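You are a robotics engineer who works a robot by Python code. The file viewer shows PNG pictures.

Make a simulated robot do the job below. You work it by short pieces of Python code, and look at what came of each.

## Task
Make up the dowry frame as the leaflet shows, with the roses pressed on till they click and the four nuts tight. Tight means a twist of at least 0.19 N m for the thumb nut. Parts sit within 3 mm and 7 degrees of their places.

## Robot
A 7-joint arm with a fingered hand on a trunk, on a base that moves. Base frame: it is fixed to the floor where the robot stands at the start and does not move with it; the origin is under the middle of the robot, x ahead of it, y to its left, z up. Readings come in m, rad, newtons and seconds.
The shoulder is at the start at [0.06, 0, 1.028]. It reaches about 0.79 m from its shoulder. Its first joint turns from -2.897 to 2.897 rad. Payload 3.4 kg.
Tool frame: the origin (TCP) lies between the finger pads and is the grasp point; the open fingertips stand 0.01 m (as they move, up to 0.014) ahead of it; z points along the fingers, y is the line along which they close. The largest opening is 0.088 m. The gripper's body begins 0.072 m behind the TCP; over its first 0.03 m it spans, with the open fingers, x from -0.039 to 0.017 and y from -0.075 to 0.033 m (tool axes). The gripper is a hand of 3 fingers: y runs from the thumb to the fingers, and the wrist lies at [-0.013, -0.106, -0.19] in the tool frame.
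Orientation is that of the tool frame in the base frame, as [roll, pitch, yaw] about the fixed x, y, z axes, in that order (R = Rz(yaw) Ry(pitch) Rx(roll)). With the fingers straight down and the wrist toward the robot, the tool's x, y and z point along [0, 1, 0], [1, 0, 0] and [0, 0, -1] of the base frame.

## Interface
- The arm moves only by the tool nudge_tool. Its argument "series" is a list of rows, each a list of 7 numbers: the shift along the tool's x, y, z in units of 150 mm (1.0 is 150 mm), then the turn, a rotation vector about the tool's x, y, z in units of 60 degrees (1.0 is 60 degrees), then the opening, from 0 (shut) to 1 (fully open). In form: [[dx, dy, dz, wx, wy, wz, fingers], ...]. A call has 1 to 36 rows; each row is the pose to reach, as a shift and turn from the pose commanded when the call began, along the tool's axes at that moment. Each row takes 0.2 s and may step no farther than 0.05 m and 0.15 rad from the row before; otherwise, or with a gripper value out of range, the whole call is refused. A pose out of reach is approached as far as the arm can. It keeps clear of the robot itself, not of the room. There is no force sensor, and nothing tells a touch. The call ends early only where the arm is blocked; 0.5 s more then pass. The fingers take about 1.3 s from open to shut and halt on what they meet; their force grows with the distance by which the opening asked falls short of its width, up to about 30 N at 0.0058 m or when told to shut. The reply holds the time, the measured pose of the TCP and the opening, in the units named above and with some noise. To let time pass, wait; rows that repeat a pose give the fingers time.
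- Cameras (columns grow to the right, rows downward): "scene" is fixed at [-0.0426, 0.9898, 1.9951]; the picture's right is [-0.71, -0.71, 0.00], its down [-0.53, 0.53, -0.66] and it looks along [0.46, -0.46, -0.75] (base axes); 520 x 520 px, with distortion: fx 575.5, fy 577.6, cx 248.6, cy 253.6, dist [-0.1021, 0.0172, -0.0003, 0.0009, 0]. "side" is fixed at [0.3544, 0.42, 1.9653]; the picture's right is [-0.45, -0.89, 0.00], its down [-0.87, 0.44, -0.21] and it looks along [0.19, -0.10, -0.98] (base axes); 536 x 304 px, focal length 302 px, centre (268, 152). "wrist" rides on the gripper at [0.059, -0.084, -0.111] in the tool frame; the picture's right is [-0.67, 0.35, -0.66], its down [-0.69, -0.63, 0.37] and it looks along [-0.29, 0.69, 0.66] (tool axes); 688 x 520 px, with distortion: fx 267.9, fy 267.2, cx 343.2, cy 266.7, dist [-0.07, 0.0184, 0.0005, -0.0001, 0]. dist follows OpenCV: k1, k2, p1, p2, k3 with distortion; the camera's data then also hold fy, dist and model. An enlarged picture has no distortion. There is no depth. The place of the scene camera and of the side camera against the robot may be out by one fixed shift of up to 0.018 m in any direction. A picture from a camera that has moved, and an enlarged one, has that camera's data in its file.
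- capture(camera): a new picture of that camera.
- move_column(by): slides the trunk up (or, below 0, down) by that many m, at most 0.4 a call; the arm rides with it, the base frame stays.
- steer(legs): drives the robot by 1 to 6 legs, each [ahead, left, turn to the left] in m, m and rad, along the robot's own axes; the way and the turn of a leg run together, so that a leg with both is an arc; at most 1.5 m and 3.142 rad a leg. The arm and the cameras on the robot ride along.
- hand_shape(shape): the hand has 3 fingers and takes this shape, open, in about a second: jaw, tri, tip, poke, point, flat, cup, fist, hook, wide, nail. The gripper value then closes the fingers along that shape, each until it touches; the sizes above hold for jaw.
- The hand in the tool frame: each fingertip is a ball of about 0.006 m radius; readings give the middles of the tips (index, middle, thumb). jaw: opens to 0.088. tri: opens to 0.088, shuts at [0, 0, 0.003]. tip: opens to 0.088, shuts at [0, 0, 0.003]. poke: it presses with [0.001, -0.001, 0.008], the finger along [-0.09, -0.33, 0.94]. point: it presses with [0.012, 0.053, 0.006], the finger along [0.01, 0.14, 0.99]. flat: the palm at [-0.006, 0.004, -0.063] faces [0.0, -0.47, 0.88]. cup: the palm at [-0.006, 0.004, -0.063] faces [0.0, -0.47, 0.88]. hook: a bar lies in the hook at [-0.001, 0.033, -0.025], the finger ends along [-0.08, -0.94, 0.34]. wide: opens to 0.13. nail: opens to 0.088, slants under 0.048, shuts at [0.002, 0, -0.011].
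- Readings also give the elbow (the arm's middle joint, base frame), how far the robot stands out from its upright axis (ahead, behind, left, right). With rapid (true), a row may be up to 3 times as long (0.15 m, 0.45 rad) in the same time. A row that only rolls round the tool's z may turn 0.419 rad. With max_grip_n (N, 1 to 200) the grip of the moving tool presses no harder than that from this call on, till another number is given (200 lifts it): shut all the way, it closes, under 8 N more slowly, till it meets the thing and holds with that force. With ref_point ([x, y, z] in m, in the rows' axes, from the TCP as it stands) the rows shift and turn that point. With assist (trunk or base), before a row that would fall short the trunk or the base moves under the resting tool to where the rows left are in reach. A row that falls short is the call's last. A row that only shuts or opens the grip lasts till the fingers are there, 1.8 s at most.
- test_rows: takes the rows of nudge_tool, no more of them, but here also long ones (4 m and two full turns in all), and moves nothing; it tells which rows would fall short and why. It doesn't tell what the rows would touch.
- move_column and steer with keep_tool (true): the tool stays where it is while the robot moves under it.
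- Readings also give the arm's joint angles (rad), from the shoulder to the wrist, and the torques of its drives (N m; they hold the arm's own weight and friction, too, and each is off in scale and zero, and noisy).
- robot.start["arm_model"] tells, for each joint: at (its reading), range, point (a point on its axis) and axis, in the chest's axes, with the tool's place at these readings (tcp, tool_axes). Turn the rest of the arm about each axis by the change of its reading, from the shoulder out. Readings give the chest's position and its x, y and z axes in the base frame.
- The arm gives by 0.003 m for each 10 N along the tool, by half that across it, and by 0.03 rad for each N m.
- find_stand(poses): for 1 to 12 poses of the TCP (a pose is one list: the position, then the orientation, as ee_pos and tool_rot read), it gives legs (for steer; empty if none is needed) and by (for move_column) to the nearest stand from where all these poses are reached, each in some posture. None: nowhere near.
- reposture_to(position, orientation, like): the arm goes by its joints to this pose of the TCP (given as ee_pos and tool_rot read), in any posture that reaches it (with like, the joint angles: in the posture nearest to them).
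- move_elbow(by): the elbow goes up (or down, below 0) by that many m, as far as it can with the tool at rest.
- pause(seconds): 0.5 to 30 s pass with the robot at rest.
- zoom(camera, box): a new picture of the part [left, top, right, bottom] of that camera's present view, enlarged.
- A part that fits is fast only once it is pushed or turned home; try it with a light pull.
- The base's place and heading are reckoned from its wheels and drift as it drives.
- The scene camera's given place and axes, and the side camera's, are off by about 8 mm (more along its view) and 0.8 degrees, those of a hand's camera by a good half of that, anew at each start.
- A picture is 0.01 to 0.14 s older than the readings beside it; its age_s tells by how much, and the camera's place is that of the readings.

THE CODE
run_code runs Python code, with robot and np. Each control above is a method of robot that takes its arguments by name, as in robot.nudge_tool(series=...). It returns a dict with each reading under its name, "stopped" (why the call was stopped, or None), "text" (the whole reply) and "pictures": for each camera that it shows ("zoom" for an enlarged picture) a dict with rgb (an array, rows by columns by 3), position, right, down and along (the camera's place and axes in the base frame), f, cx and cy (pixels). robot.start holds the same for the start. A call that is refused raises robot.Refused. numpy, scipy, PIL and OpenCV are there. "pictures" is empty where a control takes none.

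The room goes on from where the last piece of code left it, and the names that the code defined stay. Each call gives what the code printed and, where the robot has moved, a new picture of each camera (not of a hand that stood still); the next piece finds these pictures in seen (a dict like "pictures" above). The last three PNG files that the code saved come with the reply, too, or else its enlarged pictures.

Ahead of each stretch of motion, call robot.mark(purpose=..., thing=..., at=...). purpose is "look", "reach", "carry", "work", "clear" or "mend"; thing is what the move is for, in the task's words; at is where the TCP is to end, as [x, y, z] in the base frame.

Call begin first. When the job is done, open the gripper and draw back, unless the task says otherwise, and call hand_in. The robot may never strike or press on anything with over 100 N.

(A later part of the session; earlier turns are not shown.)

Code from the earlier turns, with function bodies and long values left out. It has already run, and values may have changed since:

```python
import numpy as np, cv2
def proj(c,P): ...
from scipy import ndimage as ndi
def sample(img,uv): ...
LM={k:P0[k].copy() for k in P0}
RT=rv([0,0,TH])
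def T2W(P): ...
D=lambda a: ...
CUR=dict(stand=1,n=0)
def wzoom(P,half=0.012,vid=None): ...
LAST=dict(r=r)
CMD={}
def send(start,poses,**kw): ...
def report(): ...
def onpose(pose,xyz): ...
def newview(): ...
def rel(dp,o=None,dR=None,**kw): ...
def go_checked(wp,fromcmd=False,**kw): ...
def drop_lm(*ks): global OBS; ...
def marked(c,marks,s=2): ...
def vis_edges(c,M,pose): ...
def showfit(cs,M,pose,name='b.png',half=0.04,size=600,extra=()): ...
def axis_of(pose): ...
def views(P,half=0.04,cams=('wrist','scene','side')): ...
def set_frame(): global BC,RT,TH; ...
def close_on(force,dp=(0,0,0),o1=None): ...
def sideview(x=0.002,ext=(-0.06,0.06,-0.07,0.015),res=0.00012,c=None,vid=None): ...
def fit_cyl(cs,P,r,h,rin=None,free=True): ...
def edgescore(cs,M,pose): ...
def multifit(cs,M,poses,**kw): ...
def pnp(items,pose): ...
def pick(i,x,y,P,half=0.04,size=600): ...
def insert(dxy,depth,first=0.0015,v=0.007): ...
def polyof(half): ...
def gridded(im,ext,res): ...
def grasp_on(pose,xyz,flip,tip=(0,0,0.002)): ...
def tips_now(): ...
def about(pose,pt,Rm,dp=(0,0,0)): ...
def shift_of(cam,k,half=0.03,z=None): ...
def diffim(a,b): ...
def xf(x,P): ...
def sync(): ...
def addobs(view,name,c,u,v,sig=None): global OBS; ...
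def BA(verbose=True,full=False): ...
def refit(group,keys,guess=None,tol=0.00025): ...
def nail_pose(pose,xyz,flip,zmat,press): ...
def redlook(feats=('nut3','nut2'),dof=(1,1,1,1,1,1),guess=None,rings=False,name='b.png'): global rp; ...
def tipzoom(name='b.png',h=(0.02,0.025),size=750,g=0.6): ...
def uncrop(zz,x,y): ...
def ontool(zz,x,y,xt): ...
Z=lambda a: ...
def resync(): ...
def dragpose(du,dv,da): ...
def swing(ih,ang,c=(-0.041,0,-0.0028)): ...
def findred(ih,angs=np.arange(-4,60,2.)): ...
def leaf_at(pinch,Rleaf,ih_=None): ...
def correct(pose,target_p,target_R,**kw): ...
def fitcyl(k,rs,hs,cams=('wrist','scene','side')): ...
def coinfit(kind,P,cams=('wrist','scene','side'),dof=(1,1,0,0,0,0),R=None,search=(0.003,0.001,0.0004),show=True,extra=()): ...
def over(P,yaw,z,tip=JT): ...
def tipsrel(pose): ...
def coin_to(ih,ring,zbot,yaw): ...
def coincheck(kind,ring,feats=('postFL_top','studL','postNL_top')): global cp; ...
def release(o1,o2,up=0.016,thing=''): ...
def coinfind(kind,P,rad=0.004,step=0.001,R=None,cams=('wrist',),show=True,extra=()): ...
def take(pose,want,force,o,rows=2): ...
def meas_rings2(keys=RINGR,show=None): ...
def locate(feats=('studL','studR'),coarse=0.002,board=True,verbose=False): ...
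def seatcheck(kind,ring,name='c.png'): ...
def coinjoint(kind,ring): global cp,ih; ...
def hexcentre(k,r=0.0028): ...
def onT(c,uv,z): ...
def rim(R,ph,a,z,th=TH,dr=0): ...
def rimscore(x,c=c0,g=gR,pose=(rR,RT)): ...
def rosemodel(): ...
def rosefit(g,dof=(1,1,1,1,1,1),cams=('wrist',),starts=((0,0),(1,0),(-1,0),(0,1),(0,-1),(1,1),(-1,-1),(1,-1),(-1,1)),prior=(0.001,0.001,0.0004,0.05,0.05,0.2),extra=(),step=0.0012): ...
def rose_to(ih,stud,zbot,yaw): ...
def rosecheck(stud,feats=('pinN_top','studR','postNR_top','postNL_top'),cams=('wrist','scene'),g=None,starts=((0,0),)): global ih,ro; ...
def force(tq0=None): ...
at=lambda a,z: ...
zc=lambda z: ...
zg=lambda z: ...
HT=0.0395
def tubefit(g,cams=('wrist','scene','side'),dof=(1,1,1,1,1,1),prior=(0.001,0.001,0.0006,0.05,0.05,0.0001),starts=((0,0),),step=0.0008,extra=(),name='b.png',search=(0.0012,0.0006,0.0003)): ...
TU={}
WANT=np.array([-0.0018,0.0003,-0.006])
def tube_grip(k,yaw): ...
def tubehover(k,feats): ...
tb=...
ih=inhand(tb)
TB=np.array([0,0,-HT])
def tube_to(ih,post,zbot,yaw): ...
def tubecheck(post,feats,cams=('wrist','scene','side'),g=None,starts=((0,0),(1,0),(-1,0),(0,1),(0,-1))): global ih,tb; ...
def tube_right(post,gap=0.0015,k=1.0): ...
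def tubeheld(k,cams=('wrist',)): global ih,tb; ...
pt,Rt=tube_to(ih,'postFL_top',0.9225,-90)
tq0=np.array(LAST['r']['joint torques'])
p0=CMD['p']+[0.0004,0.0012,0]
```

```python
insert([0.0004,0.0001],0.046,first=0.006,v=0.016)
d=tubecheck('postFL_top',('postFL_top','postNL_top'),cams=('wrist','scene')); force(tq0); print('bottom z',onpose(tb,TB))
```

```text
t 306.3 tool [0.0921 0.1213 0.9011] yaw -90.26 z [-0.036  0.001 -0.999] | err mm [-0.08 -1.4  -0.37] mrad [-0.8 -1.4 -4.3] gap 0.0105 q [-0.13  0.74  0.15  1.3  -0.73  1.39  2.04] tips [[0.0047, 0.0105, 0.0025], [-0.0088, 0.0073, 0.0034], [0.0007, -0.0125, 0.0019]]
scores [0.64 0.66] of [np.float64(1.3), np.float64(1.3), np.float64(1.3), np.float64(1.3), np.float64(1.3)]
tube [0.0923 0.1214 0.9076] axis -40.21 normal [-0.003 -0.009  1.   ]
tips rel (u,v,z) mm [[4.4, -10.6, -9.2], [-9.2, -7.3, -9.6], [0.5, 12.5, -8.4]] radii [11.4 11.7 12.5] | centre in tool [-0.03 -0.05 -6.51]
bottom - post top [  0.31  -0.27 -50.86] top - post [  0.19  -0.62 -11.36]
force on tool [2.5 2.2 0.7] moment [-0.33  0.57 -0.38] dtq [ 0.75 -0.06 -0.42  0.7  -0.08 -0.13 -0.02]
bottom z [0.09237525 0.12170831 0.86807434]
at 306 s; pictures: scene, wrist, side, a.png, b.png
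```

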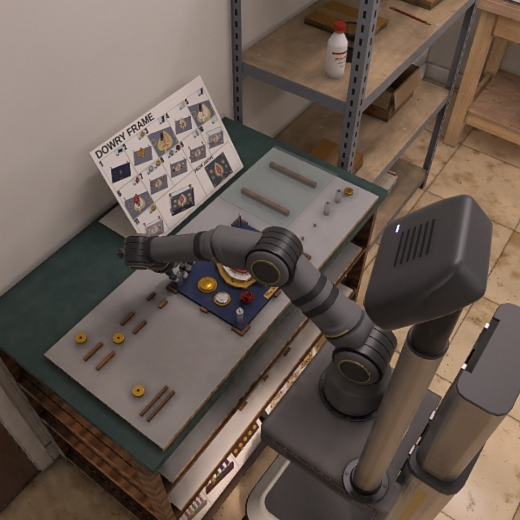

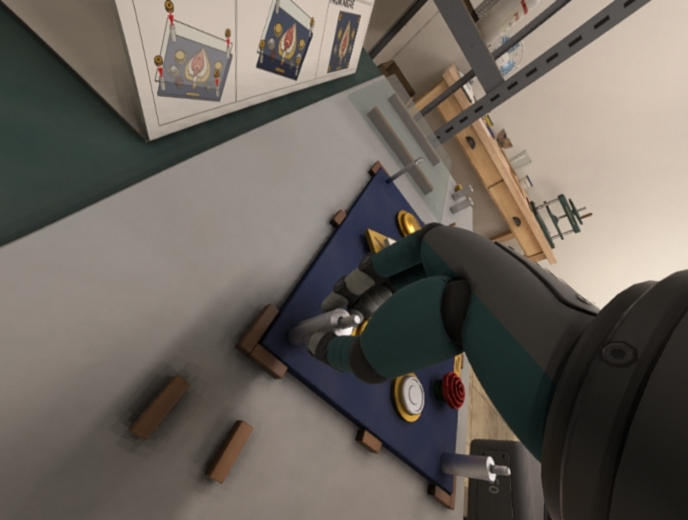

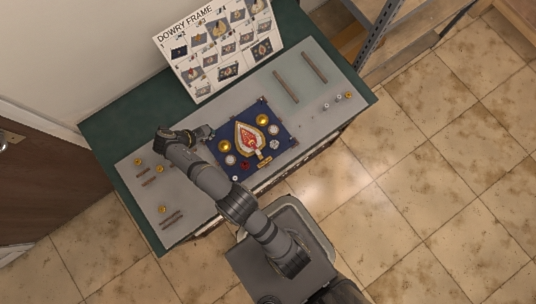

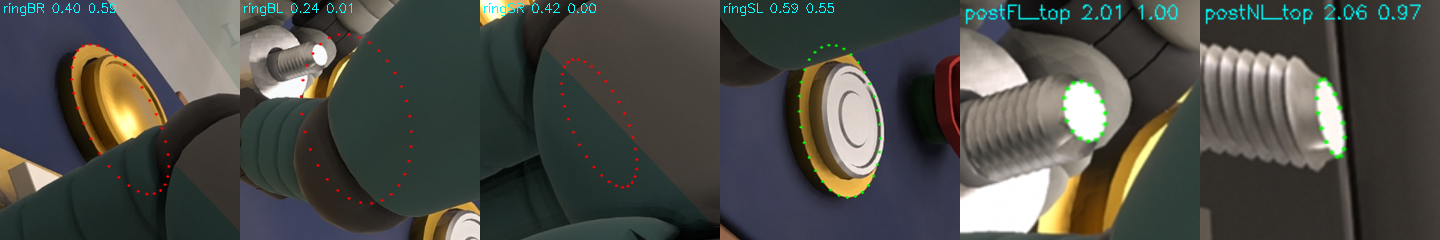

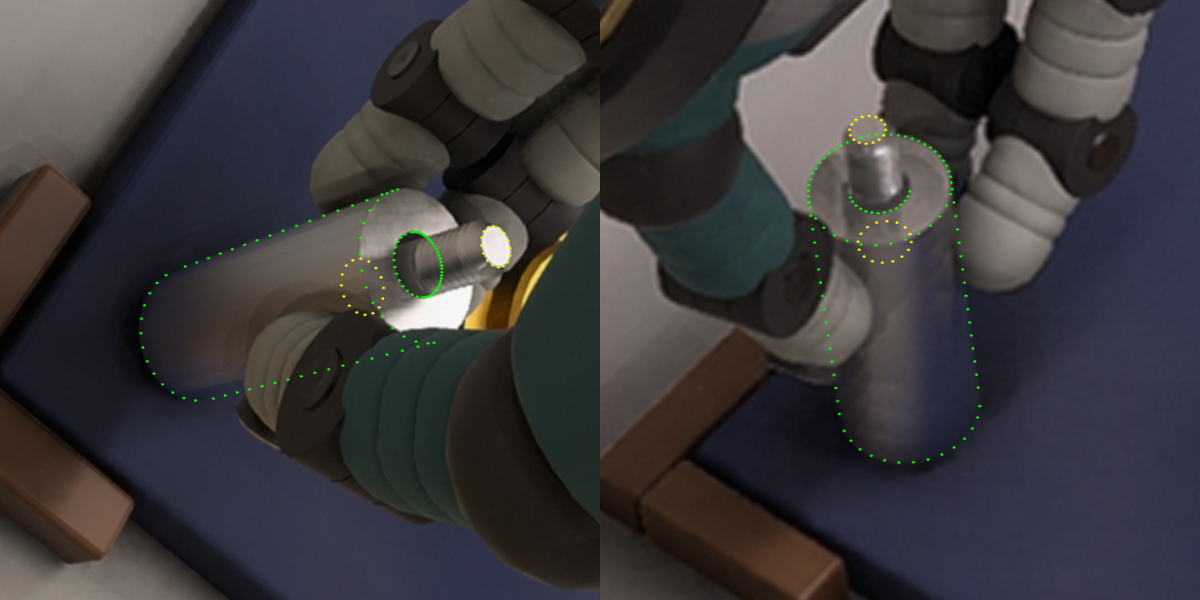

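```python
release(0.28,0.33,0.018,'tube')
pg,Rg=tube_grip('t3',-75)
robot.mark(purpose='reach',thing='tube',at=list(T2W(pg)))
go_checked([(np.r_[CMD['p'][:2],0.948],CMD['R'],0.34),(np.r_[-0.015,-0.17,0.95],D(-79),0.35),(np.r_[pg[:2]+[0.004,0.012],0.93],Rg,0.36),(pg+[0,0,0.010],Rg,0.36)],fromcmd=True,quiet=True)
tubehover('t3',('t3','nut4'))
```

```text
t 312.3 tool [-0.0652 -0.3097  0.899 ] yaw -75.07 z [ 0.    -0.006 -1.   ] | err mm [-0.32 -1.04 -1.02] mrad [-6.3 -0.4 -1.2] gap 0.031 q [ 0.78  0.54 -0.07  1.62 -0.59  0.45  0.94] tips [[0.0061, 0.0221, 0.0028], [-0.0093, 0.0224, 0.0032], [0.0006, -0.0226, 0.0034]]
scores [0.73 0.13] of [np.float64(0.86)]
tube [-0.0665 -0.3095  0.896 ] axis -0.01 normal [0. 0. 1.]
tips rel (u,v,z) mm [[12.9, -20.0, 0.3], [-1.9, -24.3, -0.1], [-3.9, 21.7, -0.5]] radii [23.8 24.4 22.1] | centre in tool [-1.19 -0.59  2.99]
at 312 s; pictures: scene, wrist, side, a.png, b.png
```

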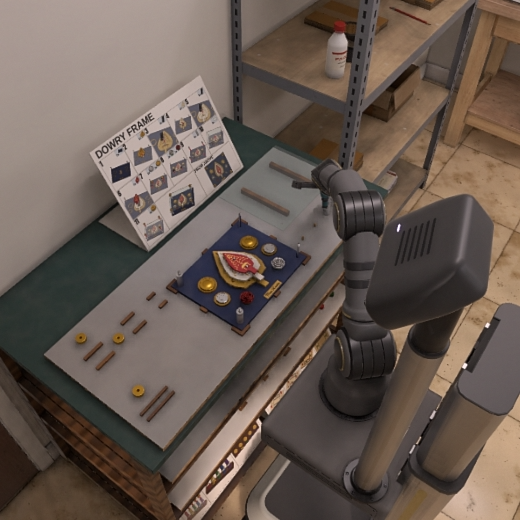

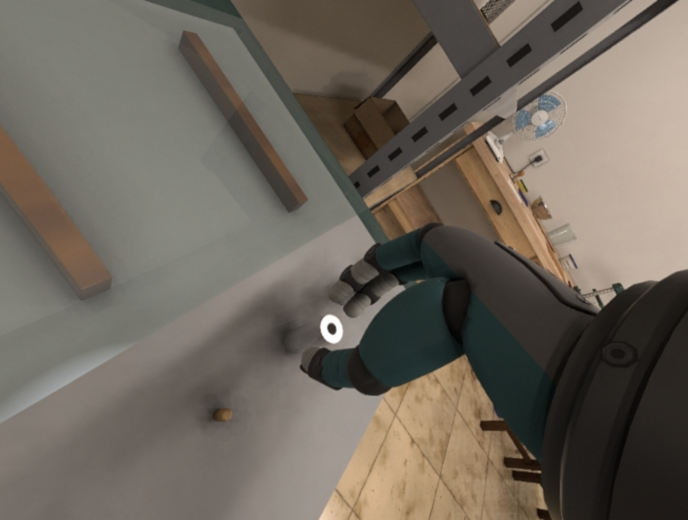

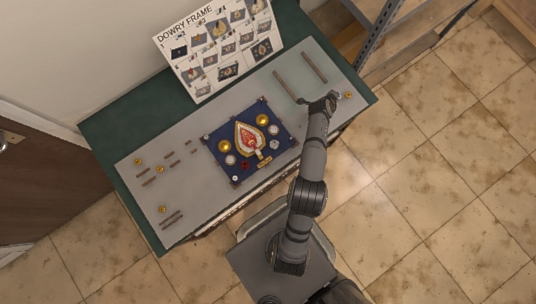

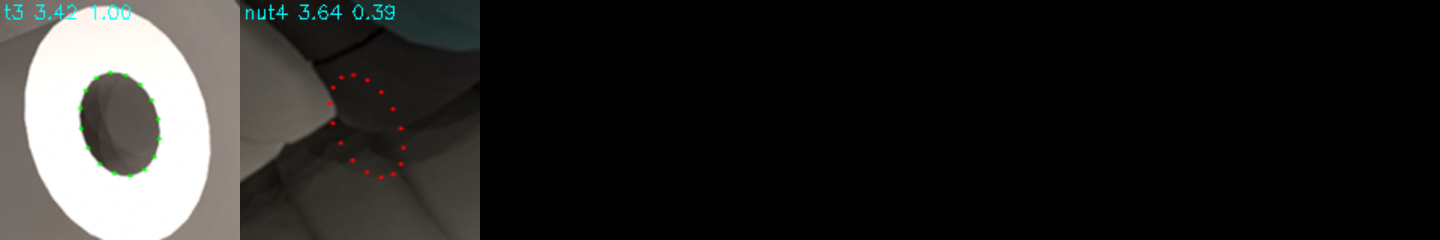

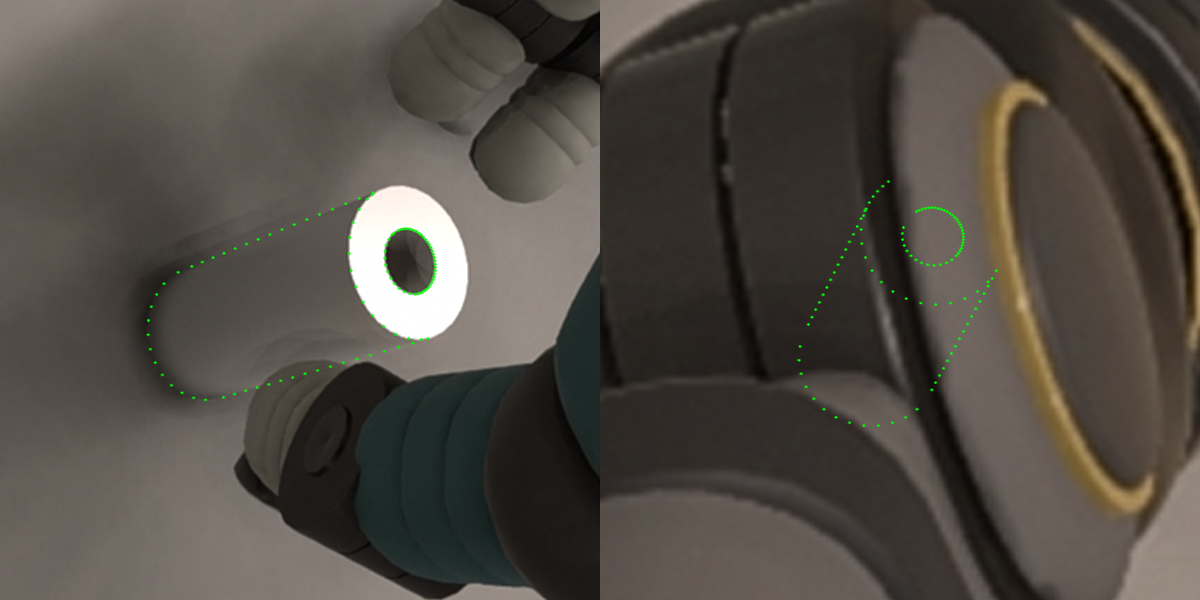

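```python
ZG3=[wzoom(LM[k],0.03) for k in('gh_NR','gh_FR')]+[wzoom(T2W([-0.013,-0.30,0.873]),0.03)]; VG3=CUR['vid']
drop_lm('t3'); take(TU['t3'],WANT,4,0.34,rows=2); report(); tubeheld('t3')
assert 0.004<LAST['r']['finger_gap']<0.014
pt,Rt=tube_to(ih,'postFR_top',0.9235,-90)
robot.mark(purpose='carry',thing='tube',at=list(T2W(pt-[0,0,0.055])))
go_checked([(CMD['p']+[0,0,0.05],CMD['R'],None),(np.r_[-0.02,-0.255,0.968],D(-80),None),(pt+[-0.015,-0.018,0.012],Rt,None),(pt,Rt,None)],fromcmd=True,quiet=True)
d=tubecheck('postFR_top',('postNR_top','postFL_top','pinF_top','pinN_top'),cams=('wrist','scene'))
```

```text
move [ 0.4  1.  -9. ]
t 314.4 tool [-0.0666 -0.3076  0.8906] yaw -75.17 z [-0.002 -0.006 -1.   ] | err mm [-2.09  0.1  -0.34] mrad [-5.5  1.8 -2.9] gap 0.0084 q [ 0.77  0.56 -0.09  1.64 -0.6   0.43  0.96] tips [[0.0048, 0.0101, 0.0039], [-0.0098, 0.0111, 0.0032], [0.0001, -0.0112, 0.003]]
scores [0.7] of [np.float64(0.51), np.float64(0.26), np.float64(0.7), np.float64(0.61), np.float64(0.35)]
tube [-0.0683 -0.3092  0.8958] axis -0.0 normal [ 0.006 -0.011  1.   ]
tips rel (u,v,z) mm [[8.9, -6.9, -9.0], [-4.9, -11.6, -8.2], [-1.1, 12.4, -8.2]] radii [11.3 12.7 12.5] | centre in tool [-2.06  1.15 -5.12]
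t 317.7 tool [ 0.0934 -0.1225  0.9578] yaw -90.05 z [ 0.    -0.019 -1.   ] | err mm [-0.69 -1.62 -0.11] mrad [-1.1  0.  -0.9] gap 0.0087 q [ 0.25  0.68 -0.02  1.22 -0.69  1.15  1.56] tips [[0.0045, 0.0099, 0.0033], [-0.009, 0.0105, 0.0029], [-0.001, -0.0123, 0.0021]]
scores [0.75 0.74] of [np.float64(1.49), np.float64(1.49), np.float64(1.49), np.float64(1.49), np.float64(1.49)]
tube [ 0.0909 -0.1232  0.963 ] axis -14.9 normal [-0.017 -0.011  1.   ]
tips rel (u,v,z) mm [[7.0, -9.2, -8.4], [-6.5, -9.8, -8.0], [1.5, 13.0, -7.6]] radii [11.5 11.8 13.1] | centre in tool [-2.48  0.86 -5.23]
bottom - post top [-0.43 -0.88  4.54] top - post [-1.1  -1.31 44.03]
at 318 s; pictures: scene, wrist, side, a.png, b.png
```

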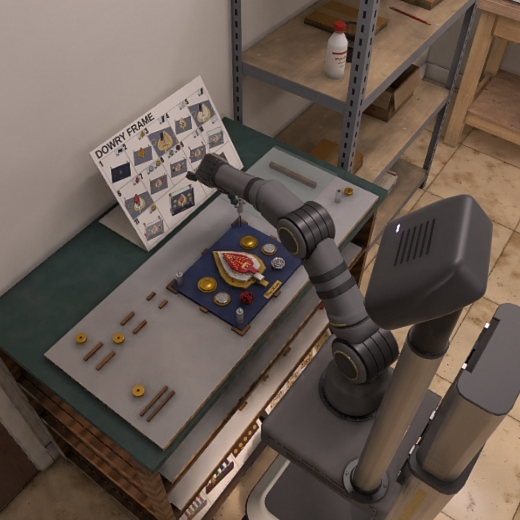

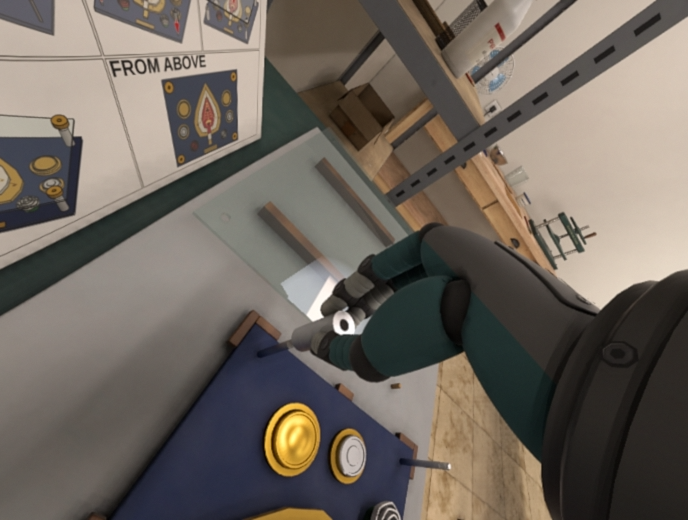

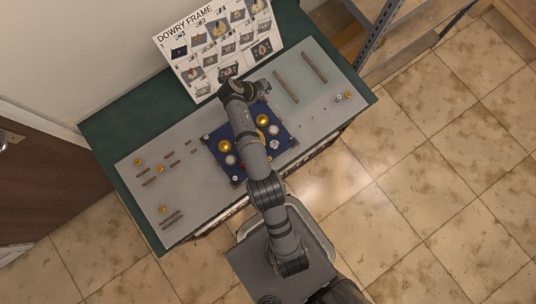

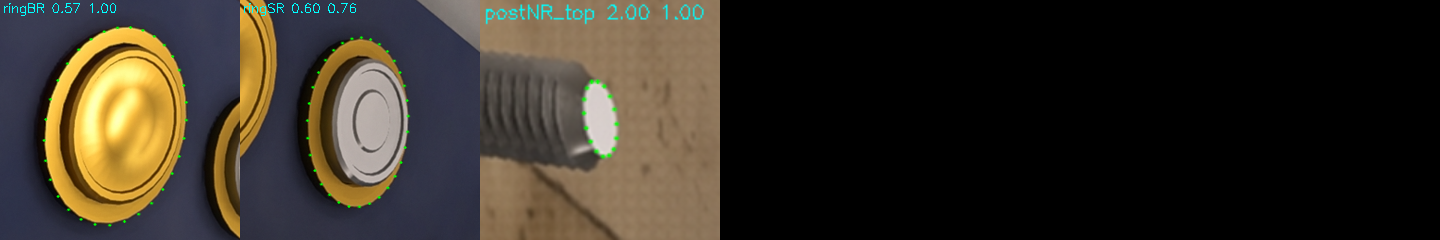

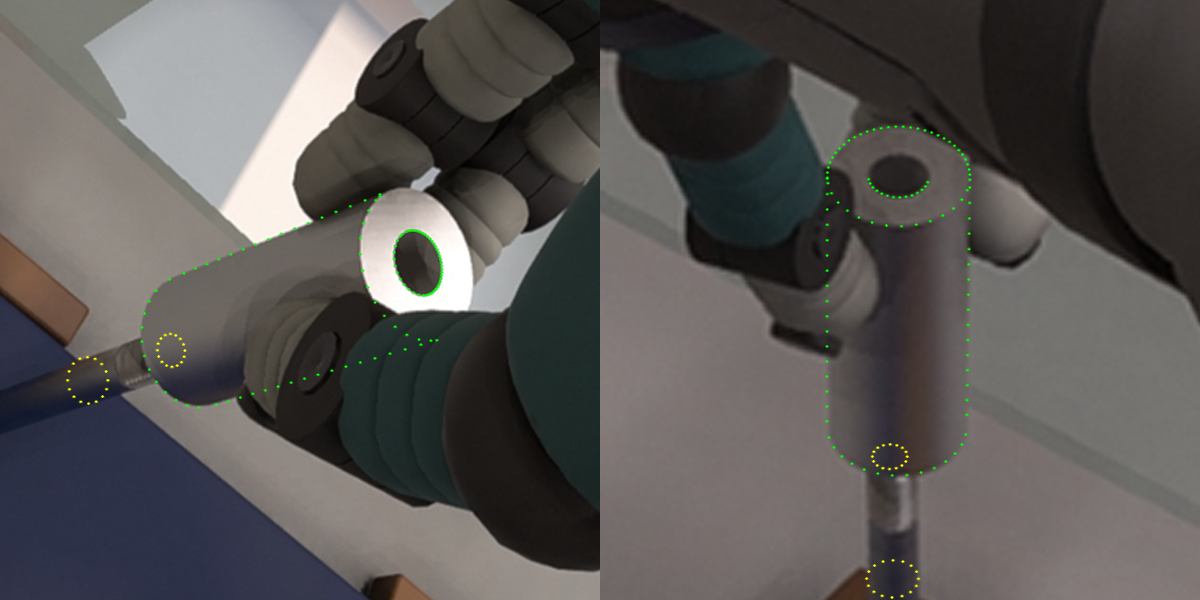

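```python
tq0=np.array(LAST['r']['joint torques'])
insert([0.0005,0.0008],0.011,first=0.002,v=0.005)
d=tubecheck('postFR_top',('postNR_top',),cams=('wrist','scene')); force(tq0)
```

```text
t 319.1 tool [ 0.0943 -0.1208  0.9474] yaw -89.97 z [ 0.001 -0.018 -1.   ] | err mm [-0.23 -0.76  0.56] mrad [-0.7 -0.9  0.6] gap 0.0074 q [ 0.24  0.69 -0.03  1.23 -0.7   1.13  1.58] tips [[0.0044, 0.0082, 0.0032], [-0.009, 0.0105, 0.0029], [-0.0009, -0.0126, 0.0029]]
scores [0.74 0.75] of [np.float64(1.49), np.float64(1.49), np.float64(1.49), np.float64(1.49), np.float64(1.49)]
tube [ 0.0916 -0.1217  0.9517] axis -14.79 normal [-0.018  0.012  1.   ]
tips rel (u,v,z) mm [[7.2, -7.3, -7.4], [-6.2, -9.6, -7.0], [1.8, 13.5, -7.4]] radii [10.3 11.5 13.6] | centre in tool [-2.75  0.99 -4.3 ]
bottom - post top [ 0.28 -0.25 -6.73] top - post [-0.43  0.21 32.76]
force on tool [-0.   0.9  2. ] moment [ 0.09  0.13 -0.05] dtq [ 0.32  0.89 -0.37  0.55 -0.02 -0.12  0.04]
at 319 s; pictures: scene, wrist, side, a.png, b.png
```

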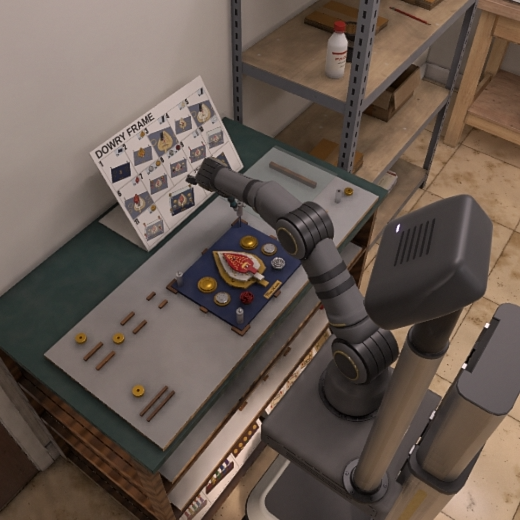

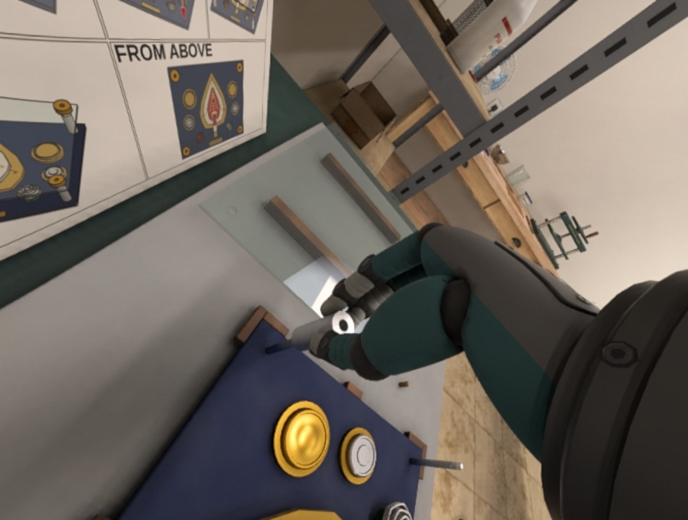

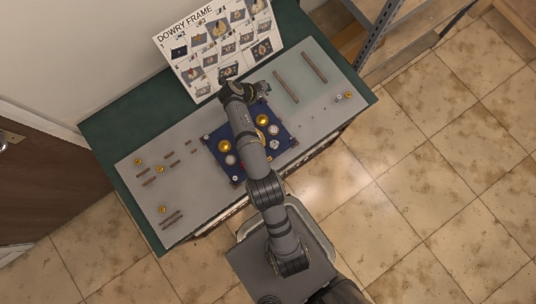

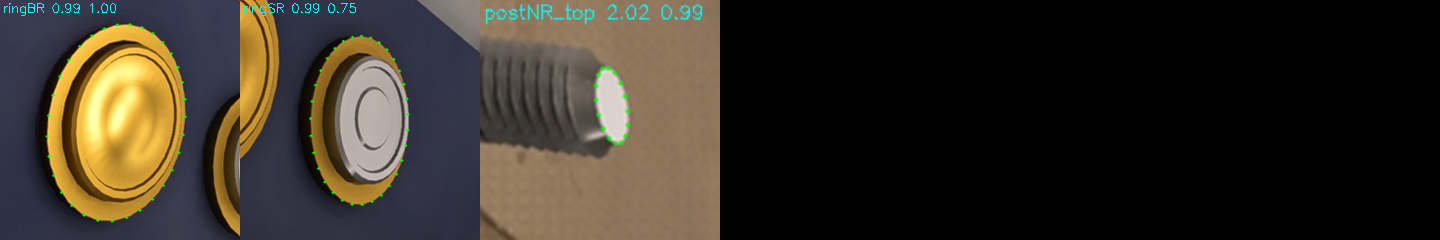

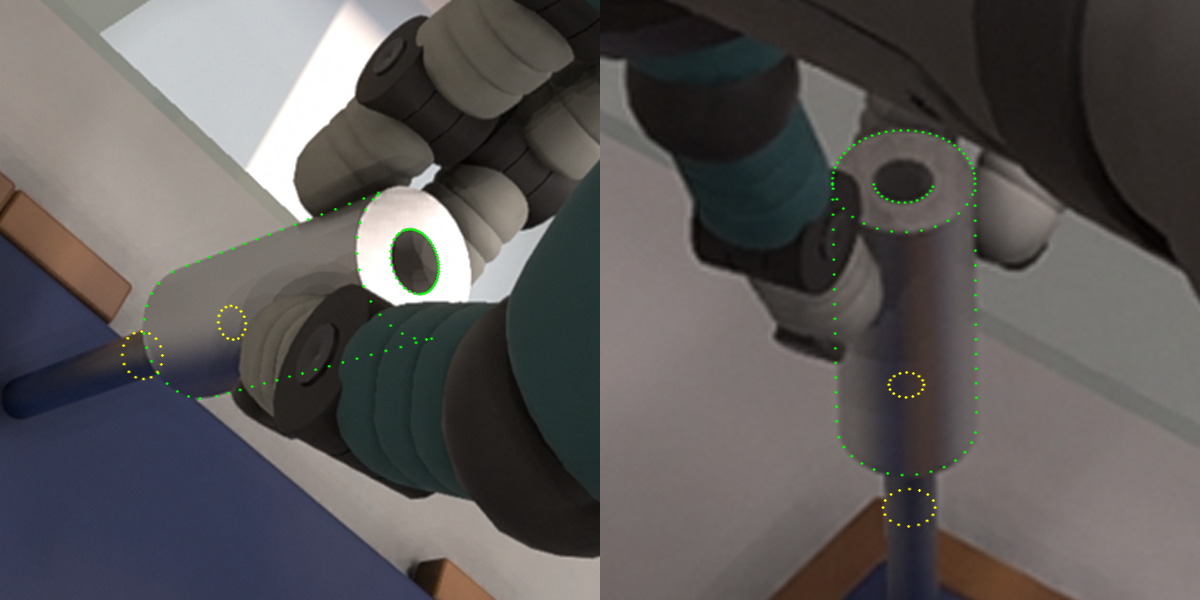

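```python
insert([0.0002,0.0],0.0455,first=0.006,v=0.016)
d=tubecheck('postFR_top',('postFR_top','postNR_top'),cams=('wrist','scene')); force(tq0); zb=onpose(tb,TB)[2]; print('bottom z',zb)
ZG4=[wzoom(LM[k],0.03) for k in('gh_FL','gh_FR')]; VG4=CUR['vid']
assert zb<0.870
release(0.28,0.33,0.018,'tube')
pg,Rg=tube_grip('t4',-85)
robot.mark(purpose='reach',thing='tube',at=list(T2W(pg)))
go_checked([(np.r_[CMD['p'][:2],0.946],CMD['R'],0.34),(np.r_[pg[:2]+[0.008,0.014],0.93],Rg,0.36),(pg+[0,0,0.010],Rg,0.36)],fromcmd=True,quiet=True)
tubehover('t4',('t4','nut4'))
```

```text
t 320.4 tool [ 0.0939 -0.1207  0.9014] yaw -90.05 z [-0.002 -0.017 -1.   ] | err mm [-0.84 -0.64  0.02] mrad [ 1.   1.9 -0.9] gap 0.0072 q [ 0.25  0.74 -0.01  1.29 -0.74  1.05  1.67] tips [[0.0053, 0.0096, 0.002], [-0.009, 0.0105, 0.0029], [-0.0009, -0.0126, 0.0029]]
scores [0.51 0.6 ] of [np.float64(1.11), np.float64(1.11), np.float64(1.11), np.float64(1.11), np.float64(1.11)]
tube [ 0.0917 -0.1214  0.9064] axis -14.88 normal [ 0.    -0.001  1.   ]
tips rel (u,v,z) mm [[7.5, -8.9, -6.9], [-6.8, -9.8, -7.7], [1.3, 13.3, -8.1]] radii [11.6 11.9 13.4] | centre in tool [-2.18  0.83 -4.99]
bottom - post top [ -0.22   0.45 -52.08] top - post [ -0.21   0.43 -12.58]
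force on tool [0.5 0.6 2. ] moment [ 0.04  0.23 -0.12] dtq [ 0.6   0.84  0.39  0.65  0.02 -0.12  0.04]
bottom z 0.8668915351644415
t 326.1 tool [-0.0675 -0.3694  0.9007] yaw -85.2 z [-0.002 -0.002 -1.   ] | err mm [-2.28 -0.5   0.59] mrad [-1.9  2.1 -3.5] gap 0.0283 q [ 0.88  0.73 -0.02  1.31 -0.59  0.63  0.99] tips [[0.0049, 0.0204, 0.0039], [-0.0108, 0.0205, 0.0038], [-0.0005, -0.0225, 0.0028]]
scores [0.85 0.16] of [np.float64(1.01)]
tube [-0.0668 -0.3693  0.8961] axis -0.02 normal [0. 0. 1.]
tips rel (u,v,z) mm [[5.9, -20.1, 0.8], [-9.8, -21.5, 0.9], [-3.1, 22.2, 1.8]] radii [20.9 23.6 22.4] | centre in tool [ 0.74 -0.11  4.64]
at 326 s; pictures: scene, wrist, side, a.png, b.png
```

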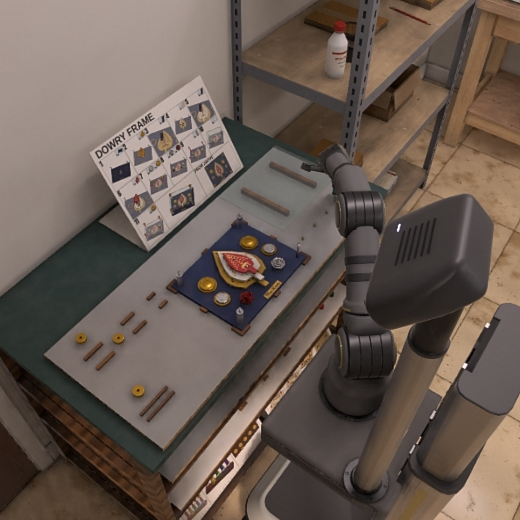

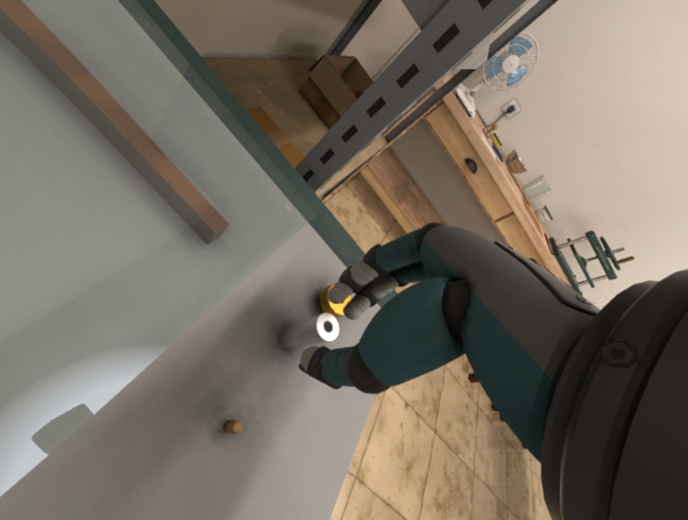

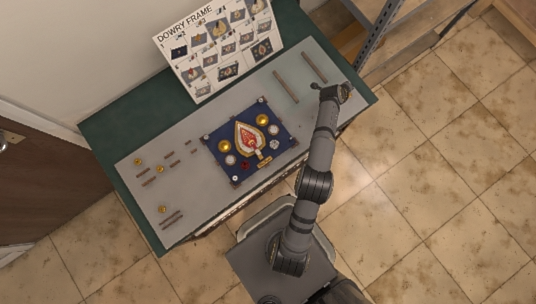

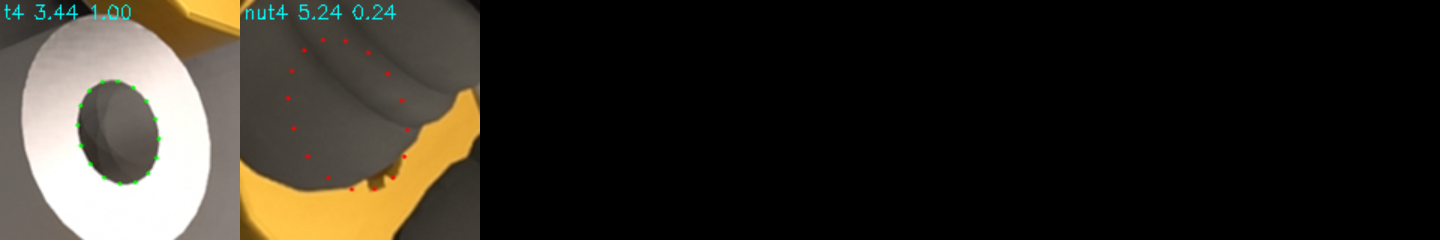

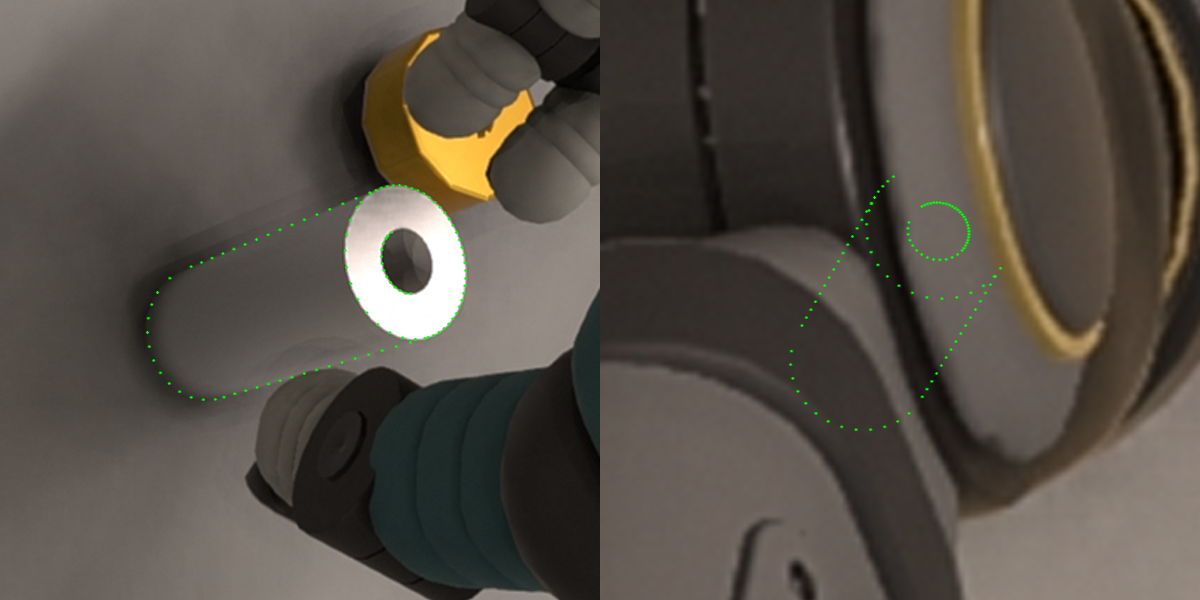

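```python
ZG5=[wzoom(LM[k],0.03) for k in('gh_NR',)]+[wzoom(T2W([-0.013,-0.33,0.873]),0.03),wzoom(T2W([0.015,-0.385,0.865]),0.03)]; VG5=CUR['vid']
drop_lm('t4'); take(TU['t4'],WANT,4,0.34,rows=2); report(); tubeheld('t4')
assert 0.004<LAST['r']['finger_gap']<0.014
pt,Rt=tube_to(ih,'postNR_top',0.9235,-110)
robot.mark(purpose='carry',thing='tube',at=list(T2W(pt-[0,0,0.055])))
go_checked([(CMD['p']+[0,0,0.05],CMD['R'],None),(np.r_[-0.074,-0.30,0.968],D(-92),None),(pt+[0.002,-0.025,0.012],Rt,None),(pt,Rt,None)],fromcmd=True,quiet=True)
d=tubecheck('postNR_top',('postNL_top','postFR_top','pinF_top','pinN_top'),cams=('wrist','scene'))
```

```text
move [  2.5   0.6 -10.6]
t 328.2 tool [-0.0636 -0.3683  0.8903] yaw -85.16 z [-0.    -0.002 -1.   ] | err mm [-0.91  0.02  0.83] mrad [-2.5  0.3 -2.7] gap 0.0062 q [ 0.86  0.75 -0.03  1.3  -0.6   0.61  1.01] tips [[0.0044, 0.0074, 0.0043], [-0.0108, 0.01, 0.0041], [0.0012, -0.0125, 0.0024]]
scores [0.61] of [np.float64(0.61), np.float64(0.48), np.float64(0.61), np.float64(0.61), np.float64(0.47)]
tube [-0.0675 -0.3682  0.8959] axis -0.02 normal [-0.047 -0.001  0.999]
tips rel (u,v,z) mm [[8.8, -7.1, -9.9], [-6.1, -11.0, -9.6], [3.9, 12.5, -8.0]] radii [11.3 12.6 13.1] | centre in tool [-3.79 -0.39 -5.58]
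t 331.2 tool [-0.0895 -0.1223  0.9569] yaw -109.99 z [-0.047  0.013 -0.999] | err mm [-0.64  1.26 -0.31] mrad [-4.   2.9  0.3] gap 0.0068 q [ 0.33  0.19 -0.06  1.92 -0.71  1.15  1.84] tips [[0.0056, 0.008, 0.0031], [-0.0096, 0.0103, 0.0036], [0.0012, -0.0125, 0.0024]]
scores [0.38 0.8 ] of [np.float64(1.18), np.float64(1.18), np.float64(1.18), np.float64(1.18), np.float64(1.18)]
tube [-0.093  -0.1215  0.9626] axis -24.84 normal [ 0.006 -0.011  1.   ]
tips rel (u,v,z) mm [[5.8, -10.2, -9.0], [-9.2, -7.2, -8.7], [8.8, 10.5, -8.2]] radii [11.8 11.7 13.7] | centre in tool [-3.82  0.41 -5.48]
bottom - post top [-1.16  0.97  4.17] top - post [-0.93  0.53 43.67]
at 331 s; pictures: scene, wrist, side, a.png, b.png
```

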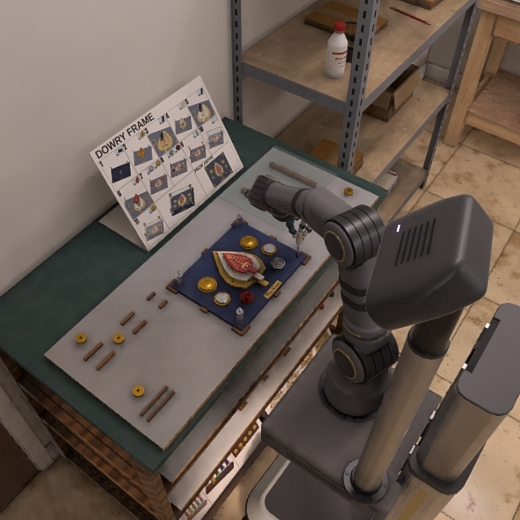

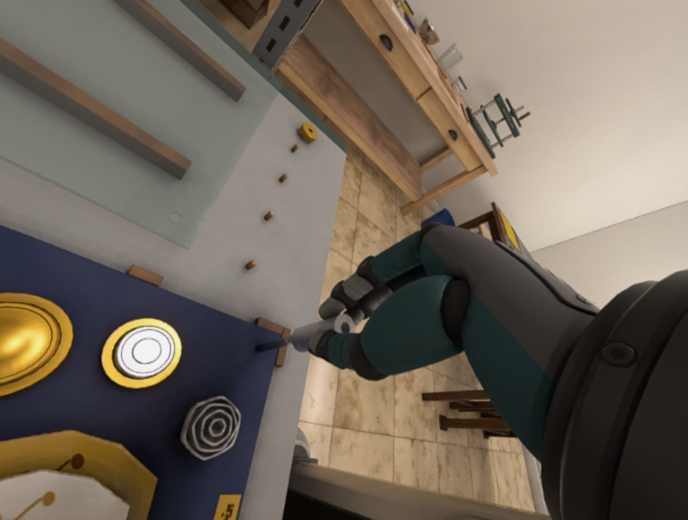

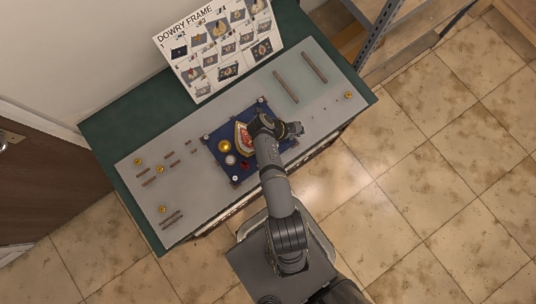

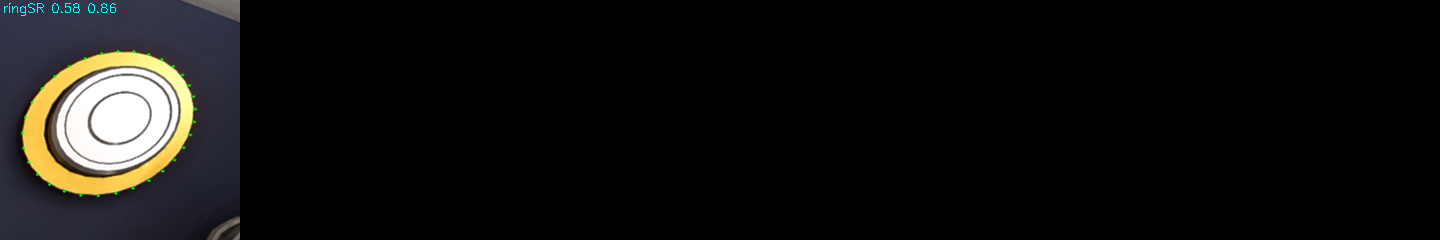

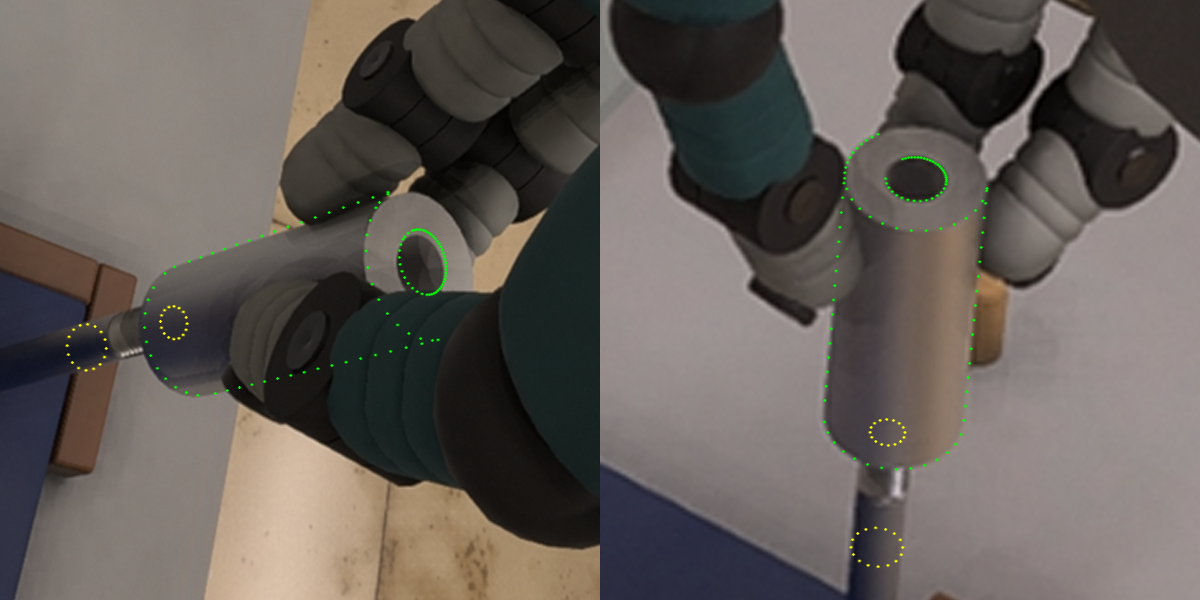

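```python
def side_offsets(c,P0,ax,r,zs,win=0.0015):
    "lateral offset of a cylinder's silhouette centre at heights zs along its axis"
    v=P0-c['position']; l=np.cross(ax,v); l/=np.linalg.norm(l); im=ndi.gaussian_filter(np.log(c['rgb'].astype(float)+10),(0.8,0.8,0)); out=[]
    s=np.arange(-win,win+1e-9,0.00005)
    for sg in(-1,1):
        Q=P0+zs[:,None,None]*ax+(sg*r+s)[None,:,None]*l; uv=proj(c,Q.reshape(-1,3)).reshape(len(zs),len(s),2)
        I=np.stack([sample(im[...,k],uv) for k in range(3)],-1); g=np.linalg.norm(np.gradient(I,axis=1),axis=2).mean(0); j=g.argmax(); out.append((s[j],g[j]/np.median(g)))
    return l,out
def relpost(post,cams=('wrist','scene')):
    A=[];B=[]
    for c in views(tb[0]+tb[1]@[0,0,-HT],0.03,cams):
        bot=tb[0]+tb[1]@TB
        l,o1=side_offsets(c,bot,tb[1][:,2],0.008,np.arange(0.0005,0.005,0.0005)); l2,o2=side_offsets(c,LM[post],RT[:,2],0.003,-np.arange(0.016,0.03,0.001))
        d=(bot-LM[post])@l+np.mean([o[0] for o in o1])-np.mean([o[0] for o in o2]); A.append((RT.T@l)[:2]);B.append(d)
        print('l',(RT.T@l).round(2),'tube',[(round(a*1000,2),round(b,1)) for a,b in o1],'post',[(round(a*1000,2),round(b,1)) for a,b in o2],'d',round(d*1000,2))
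    x=np.linalg.lstsq(np.array(A),np.array(B),rcond=None)[0]; print('offset',(x*1000).round(2)); return x
x=relpost('postNR_top')
```

```text
l [ 0.5  -0.86 -0.01] tube [(np.float64(-1.5), np.float64(1.6)), (np.float64(-0.05), np.float64(11.5))] post [(np.float64(0.3), np.float64(2.6)), (np.float64(0.2), np.float64(2.8))] d -2.5
l [0.87 0.49 0.  ] tube [(np.float64(0.15), np.float64(3.1)), (np.float64(-0.05), np.float64(6.4))] post [(np.float64(0.15), np.float64(2.7)), (np.float64(-0.1), np.float64(3.8))] d -0.51
offset [-1.66  1.93]
at 331 s; pictures: 2677_zoom.png, 2678_zoom.png
```

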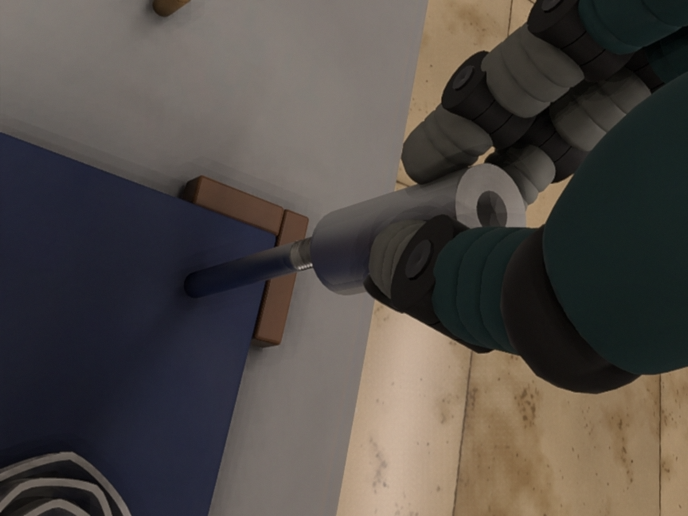

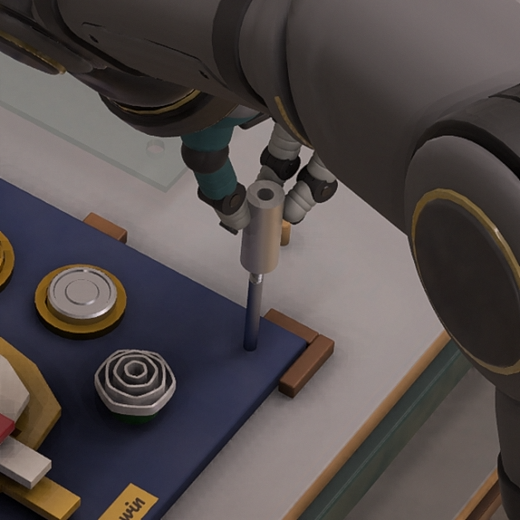

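```python
rel([0.0012,-0.0011,-0.0025],quiet=True)
d=tubecheck('postNR_top',('postFR_top',),cams=('wrist','scene')); x=relpost('postNR_top')
```

```text
t 331.9 tool [-0.0889 -0.1242  0.9551] yaw -109.98 z [-0.047  0.013 -0.999] | err mm [-1.23  0.44  0.34] mrad [-3.9  3.1  0.4] gap 0.0068 q [ 0.33  0.2  -0.06  1.92 -0.71  1.14  1.84] tips [[0.0056, 0.008, 0.0031], [-0.0096, 0.0103, 0.0036], [0.0012, -0.0125, 0.0024]]
scores [0.57 0.8 ] of [np.float64(1.37), np.float64(1.37), np.float64(1.37), np.float64(1.37), np.float64(1.37)]
tube [-0.0924 -0.123   0.9605] axis -24.84 normal [ 0.005 -0.005  1.   ]
tips rel (u,v,z) mm [[5.8, -10.6, -8.8], [-9.2, -7.6, -8.5], [8.7, 10.1, -8.0]] radii [12.1 12.  13.4] | centre in tool [-3.93  0.03 -5.27]
bottom - post top [-0.49 -0.77  2.12] top - post [-0.31 -0.99 41.62]
l [ 0.5  -0.87 -0.01] tube [(np.float64(-0.0), np.float64(1.7)), (np.float64(0.05), np.float64(11.5))] post [(np.float64(0.25), np.float64(2.1)), (np.float64(0.1), np.float64(2.5))] d 0.26
l [ 0.87  0.49 -0.  ] tube [(np.float64(-0.0), np.float64(2.9)), (np.float64(-0.05), np.float64(5.9))] post [(np.float64(0.15), np.float64(2.2)), (np.float64(-0.15), np.float64(4.5))] d -0.83
offset [-0.59 -0.64]
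at 332 s; pictures: scene, wrist, side, a.png, b.png
```

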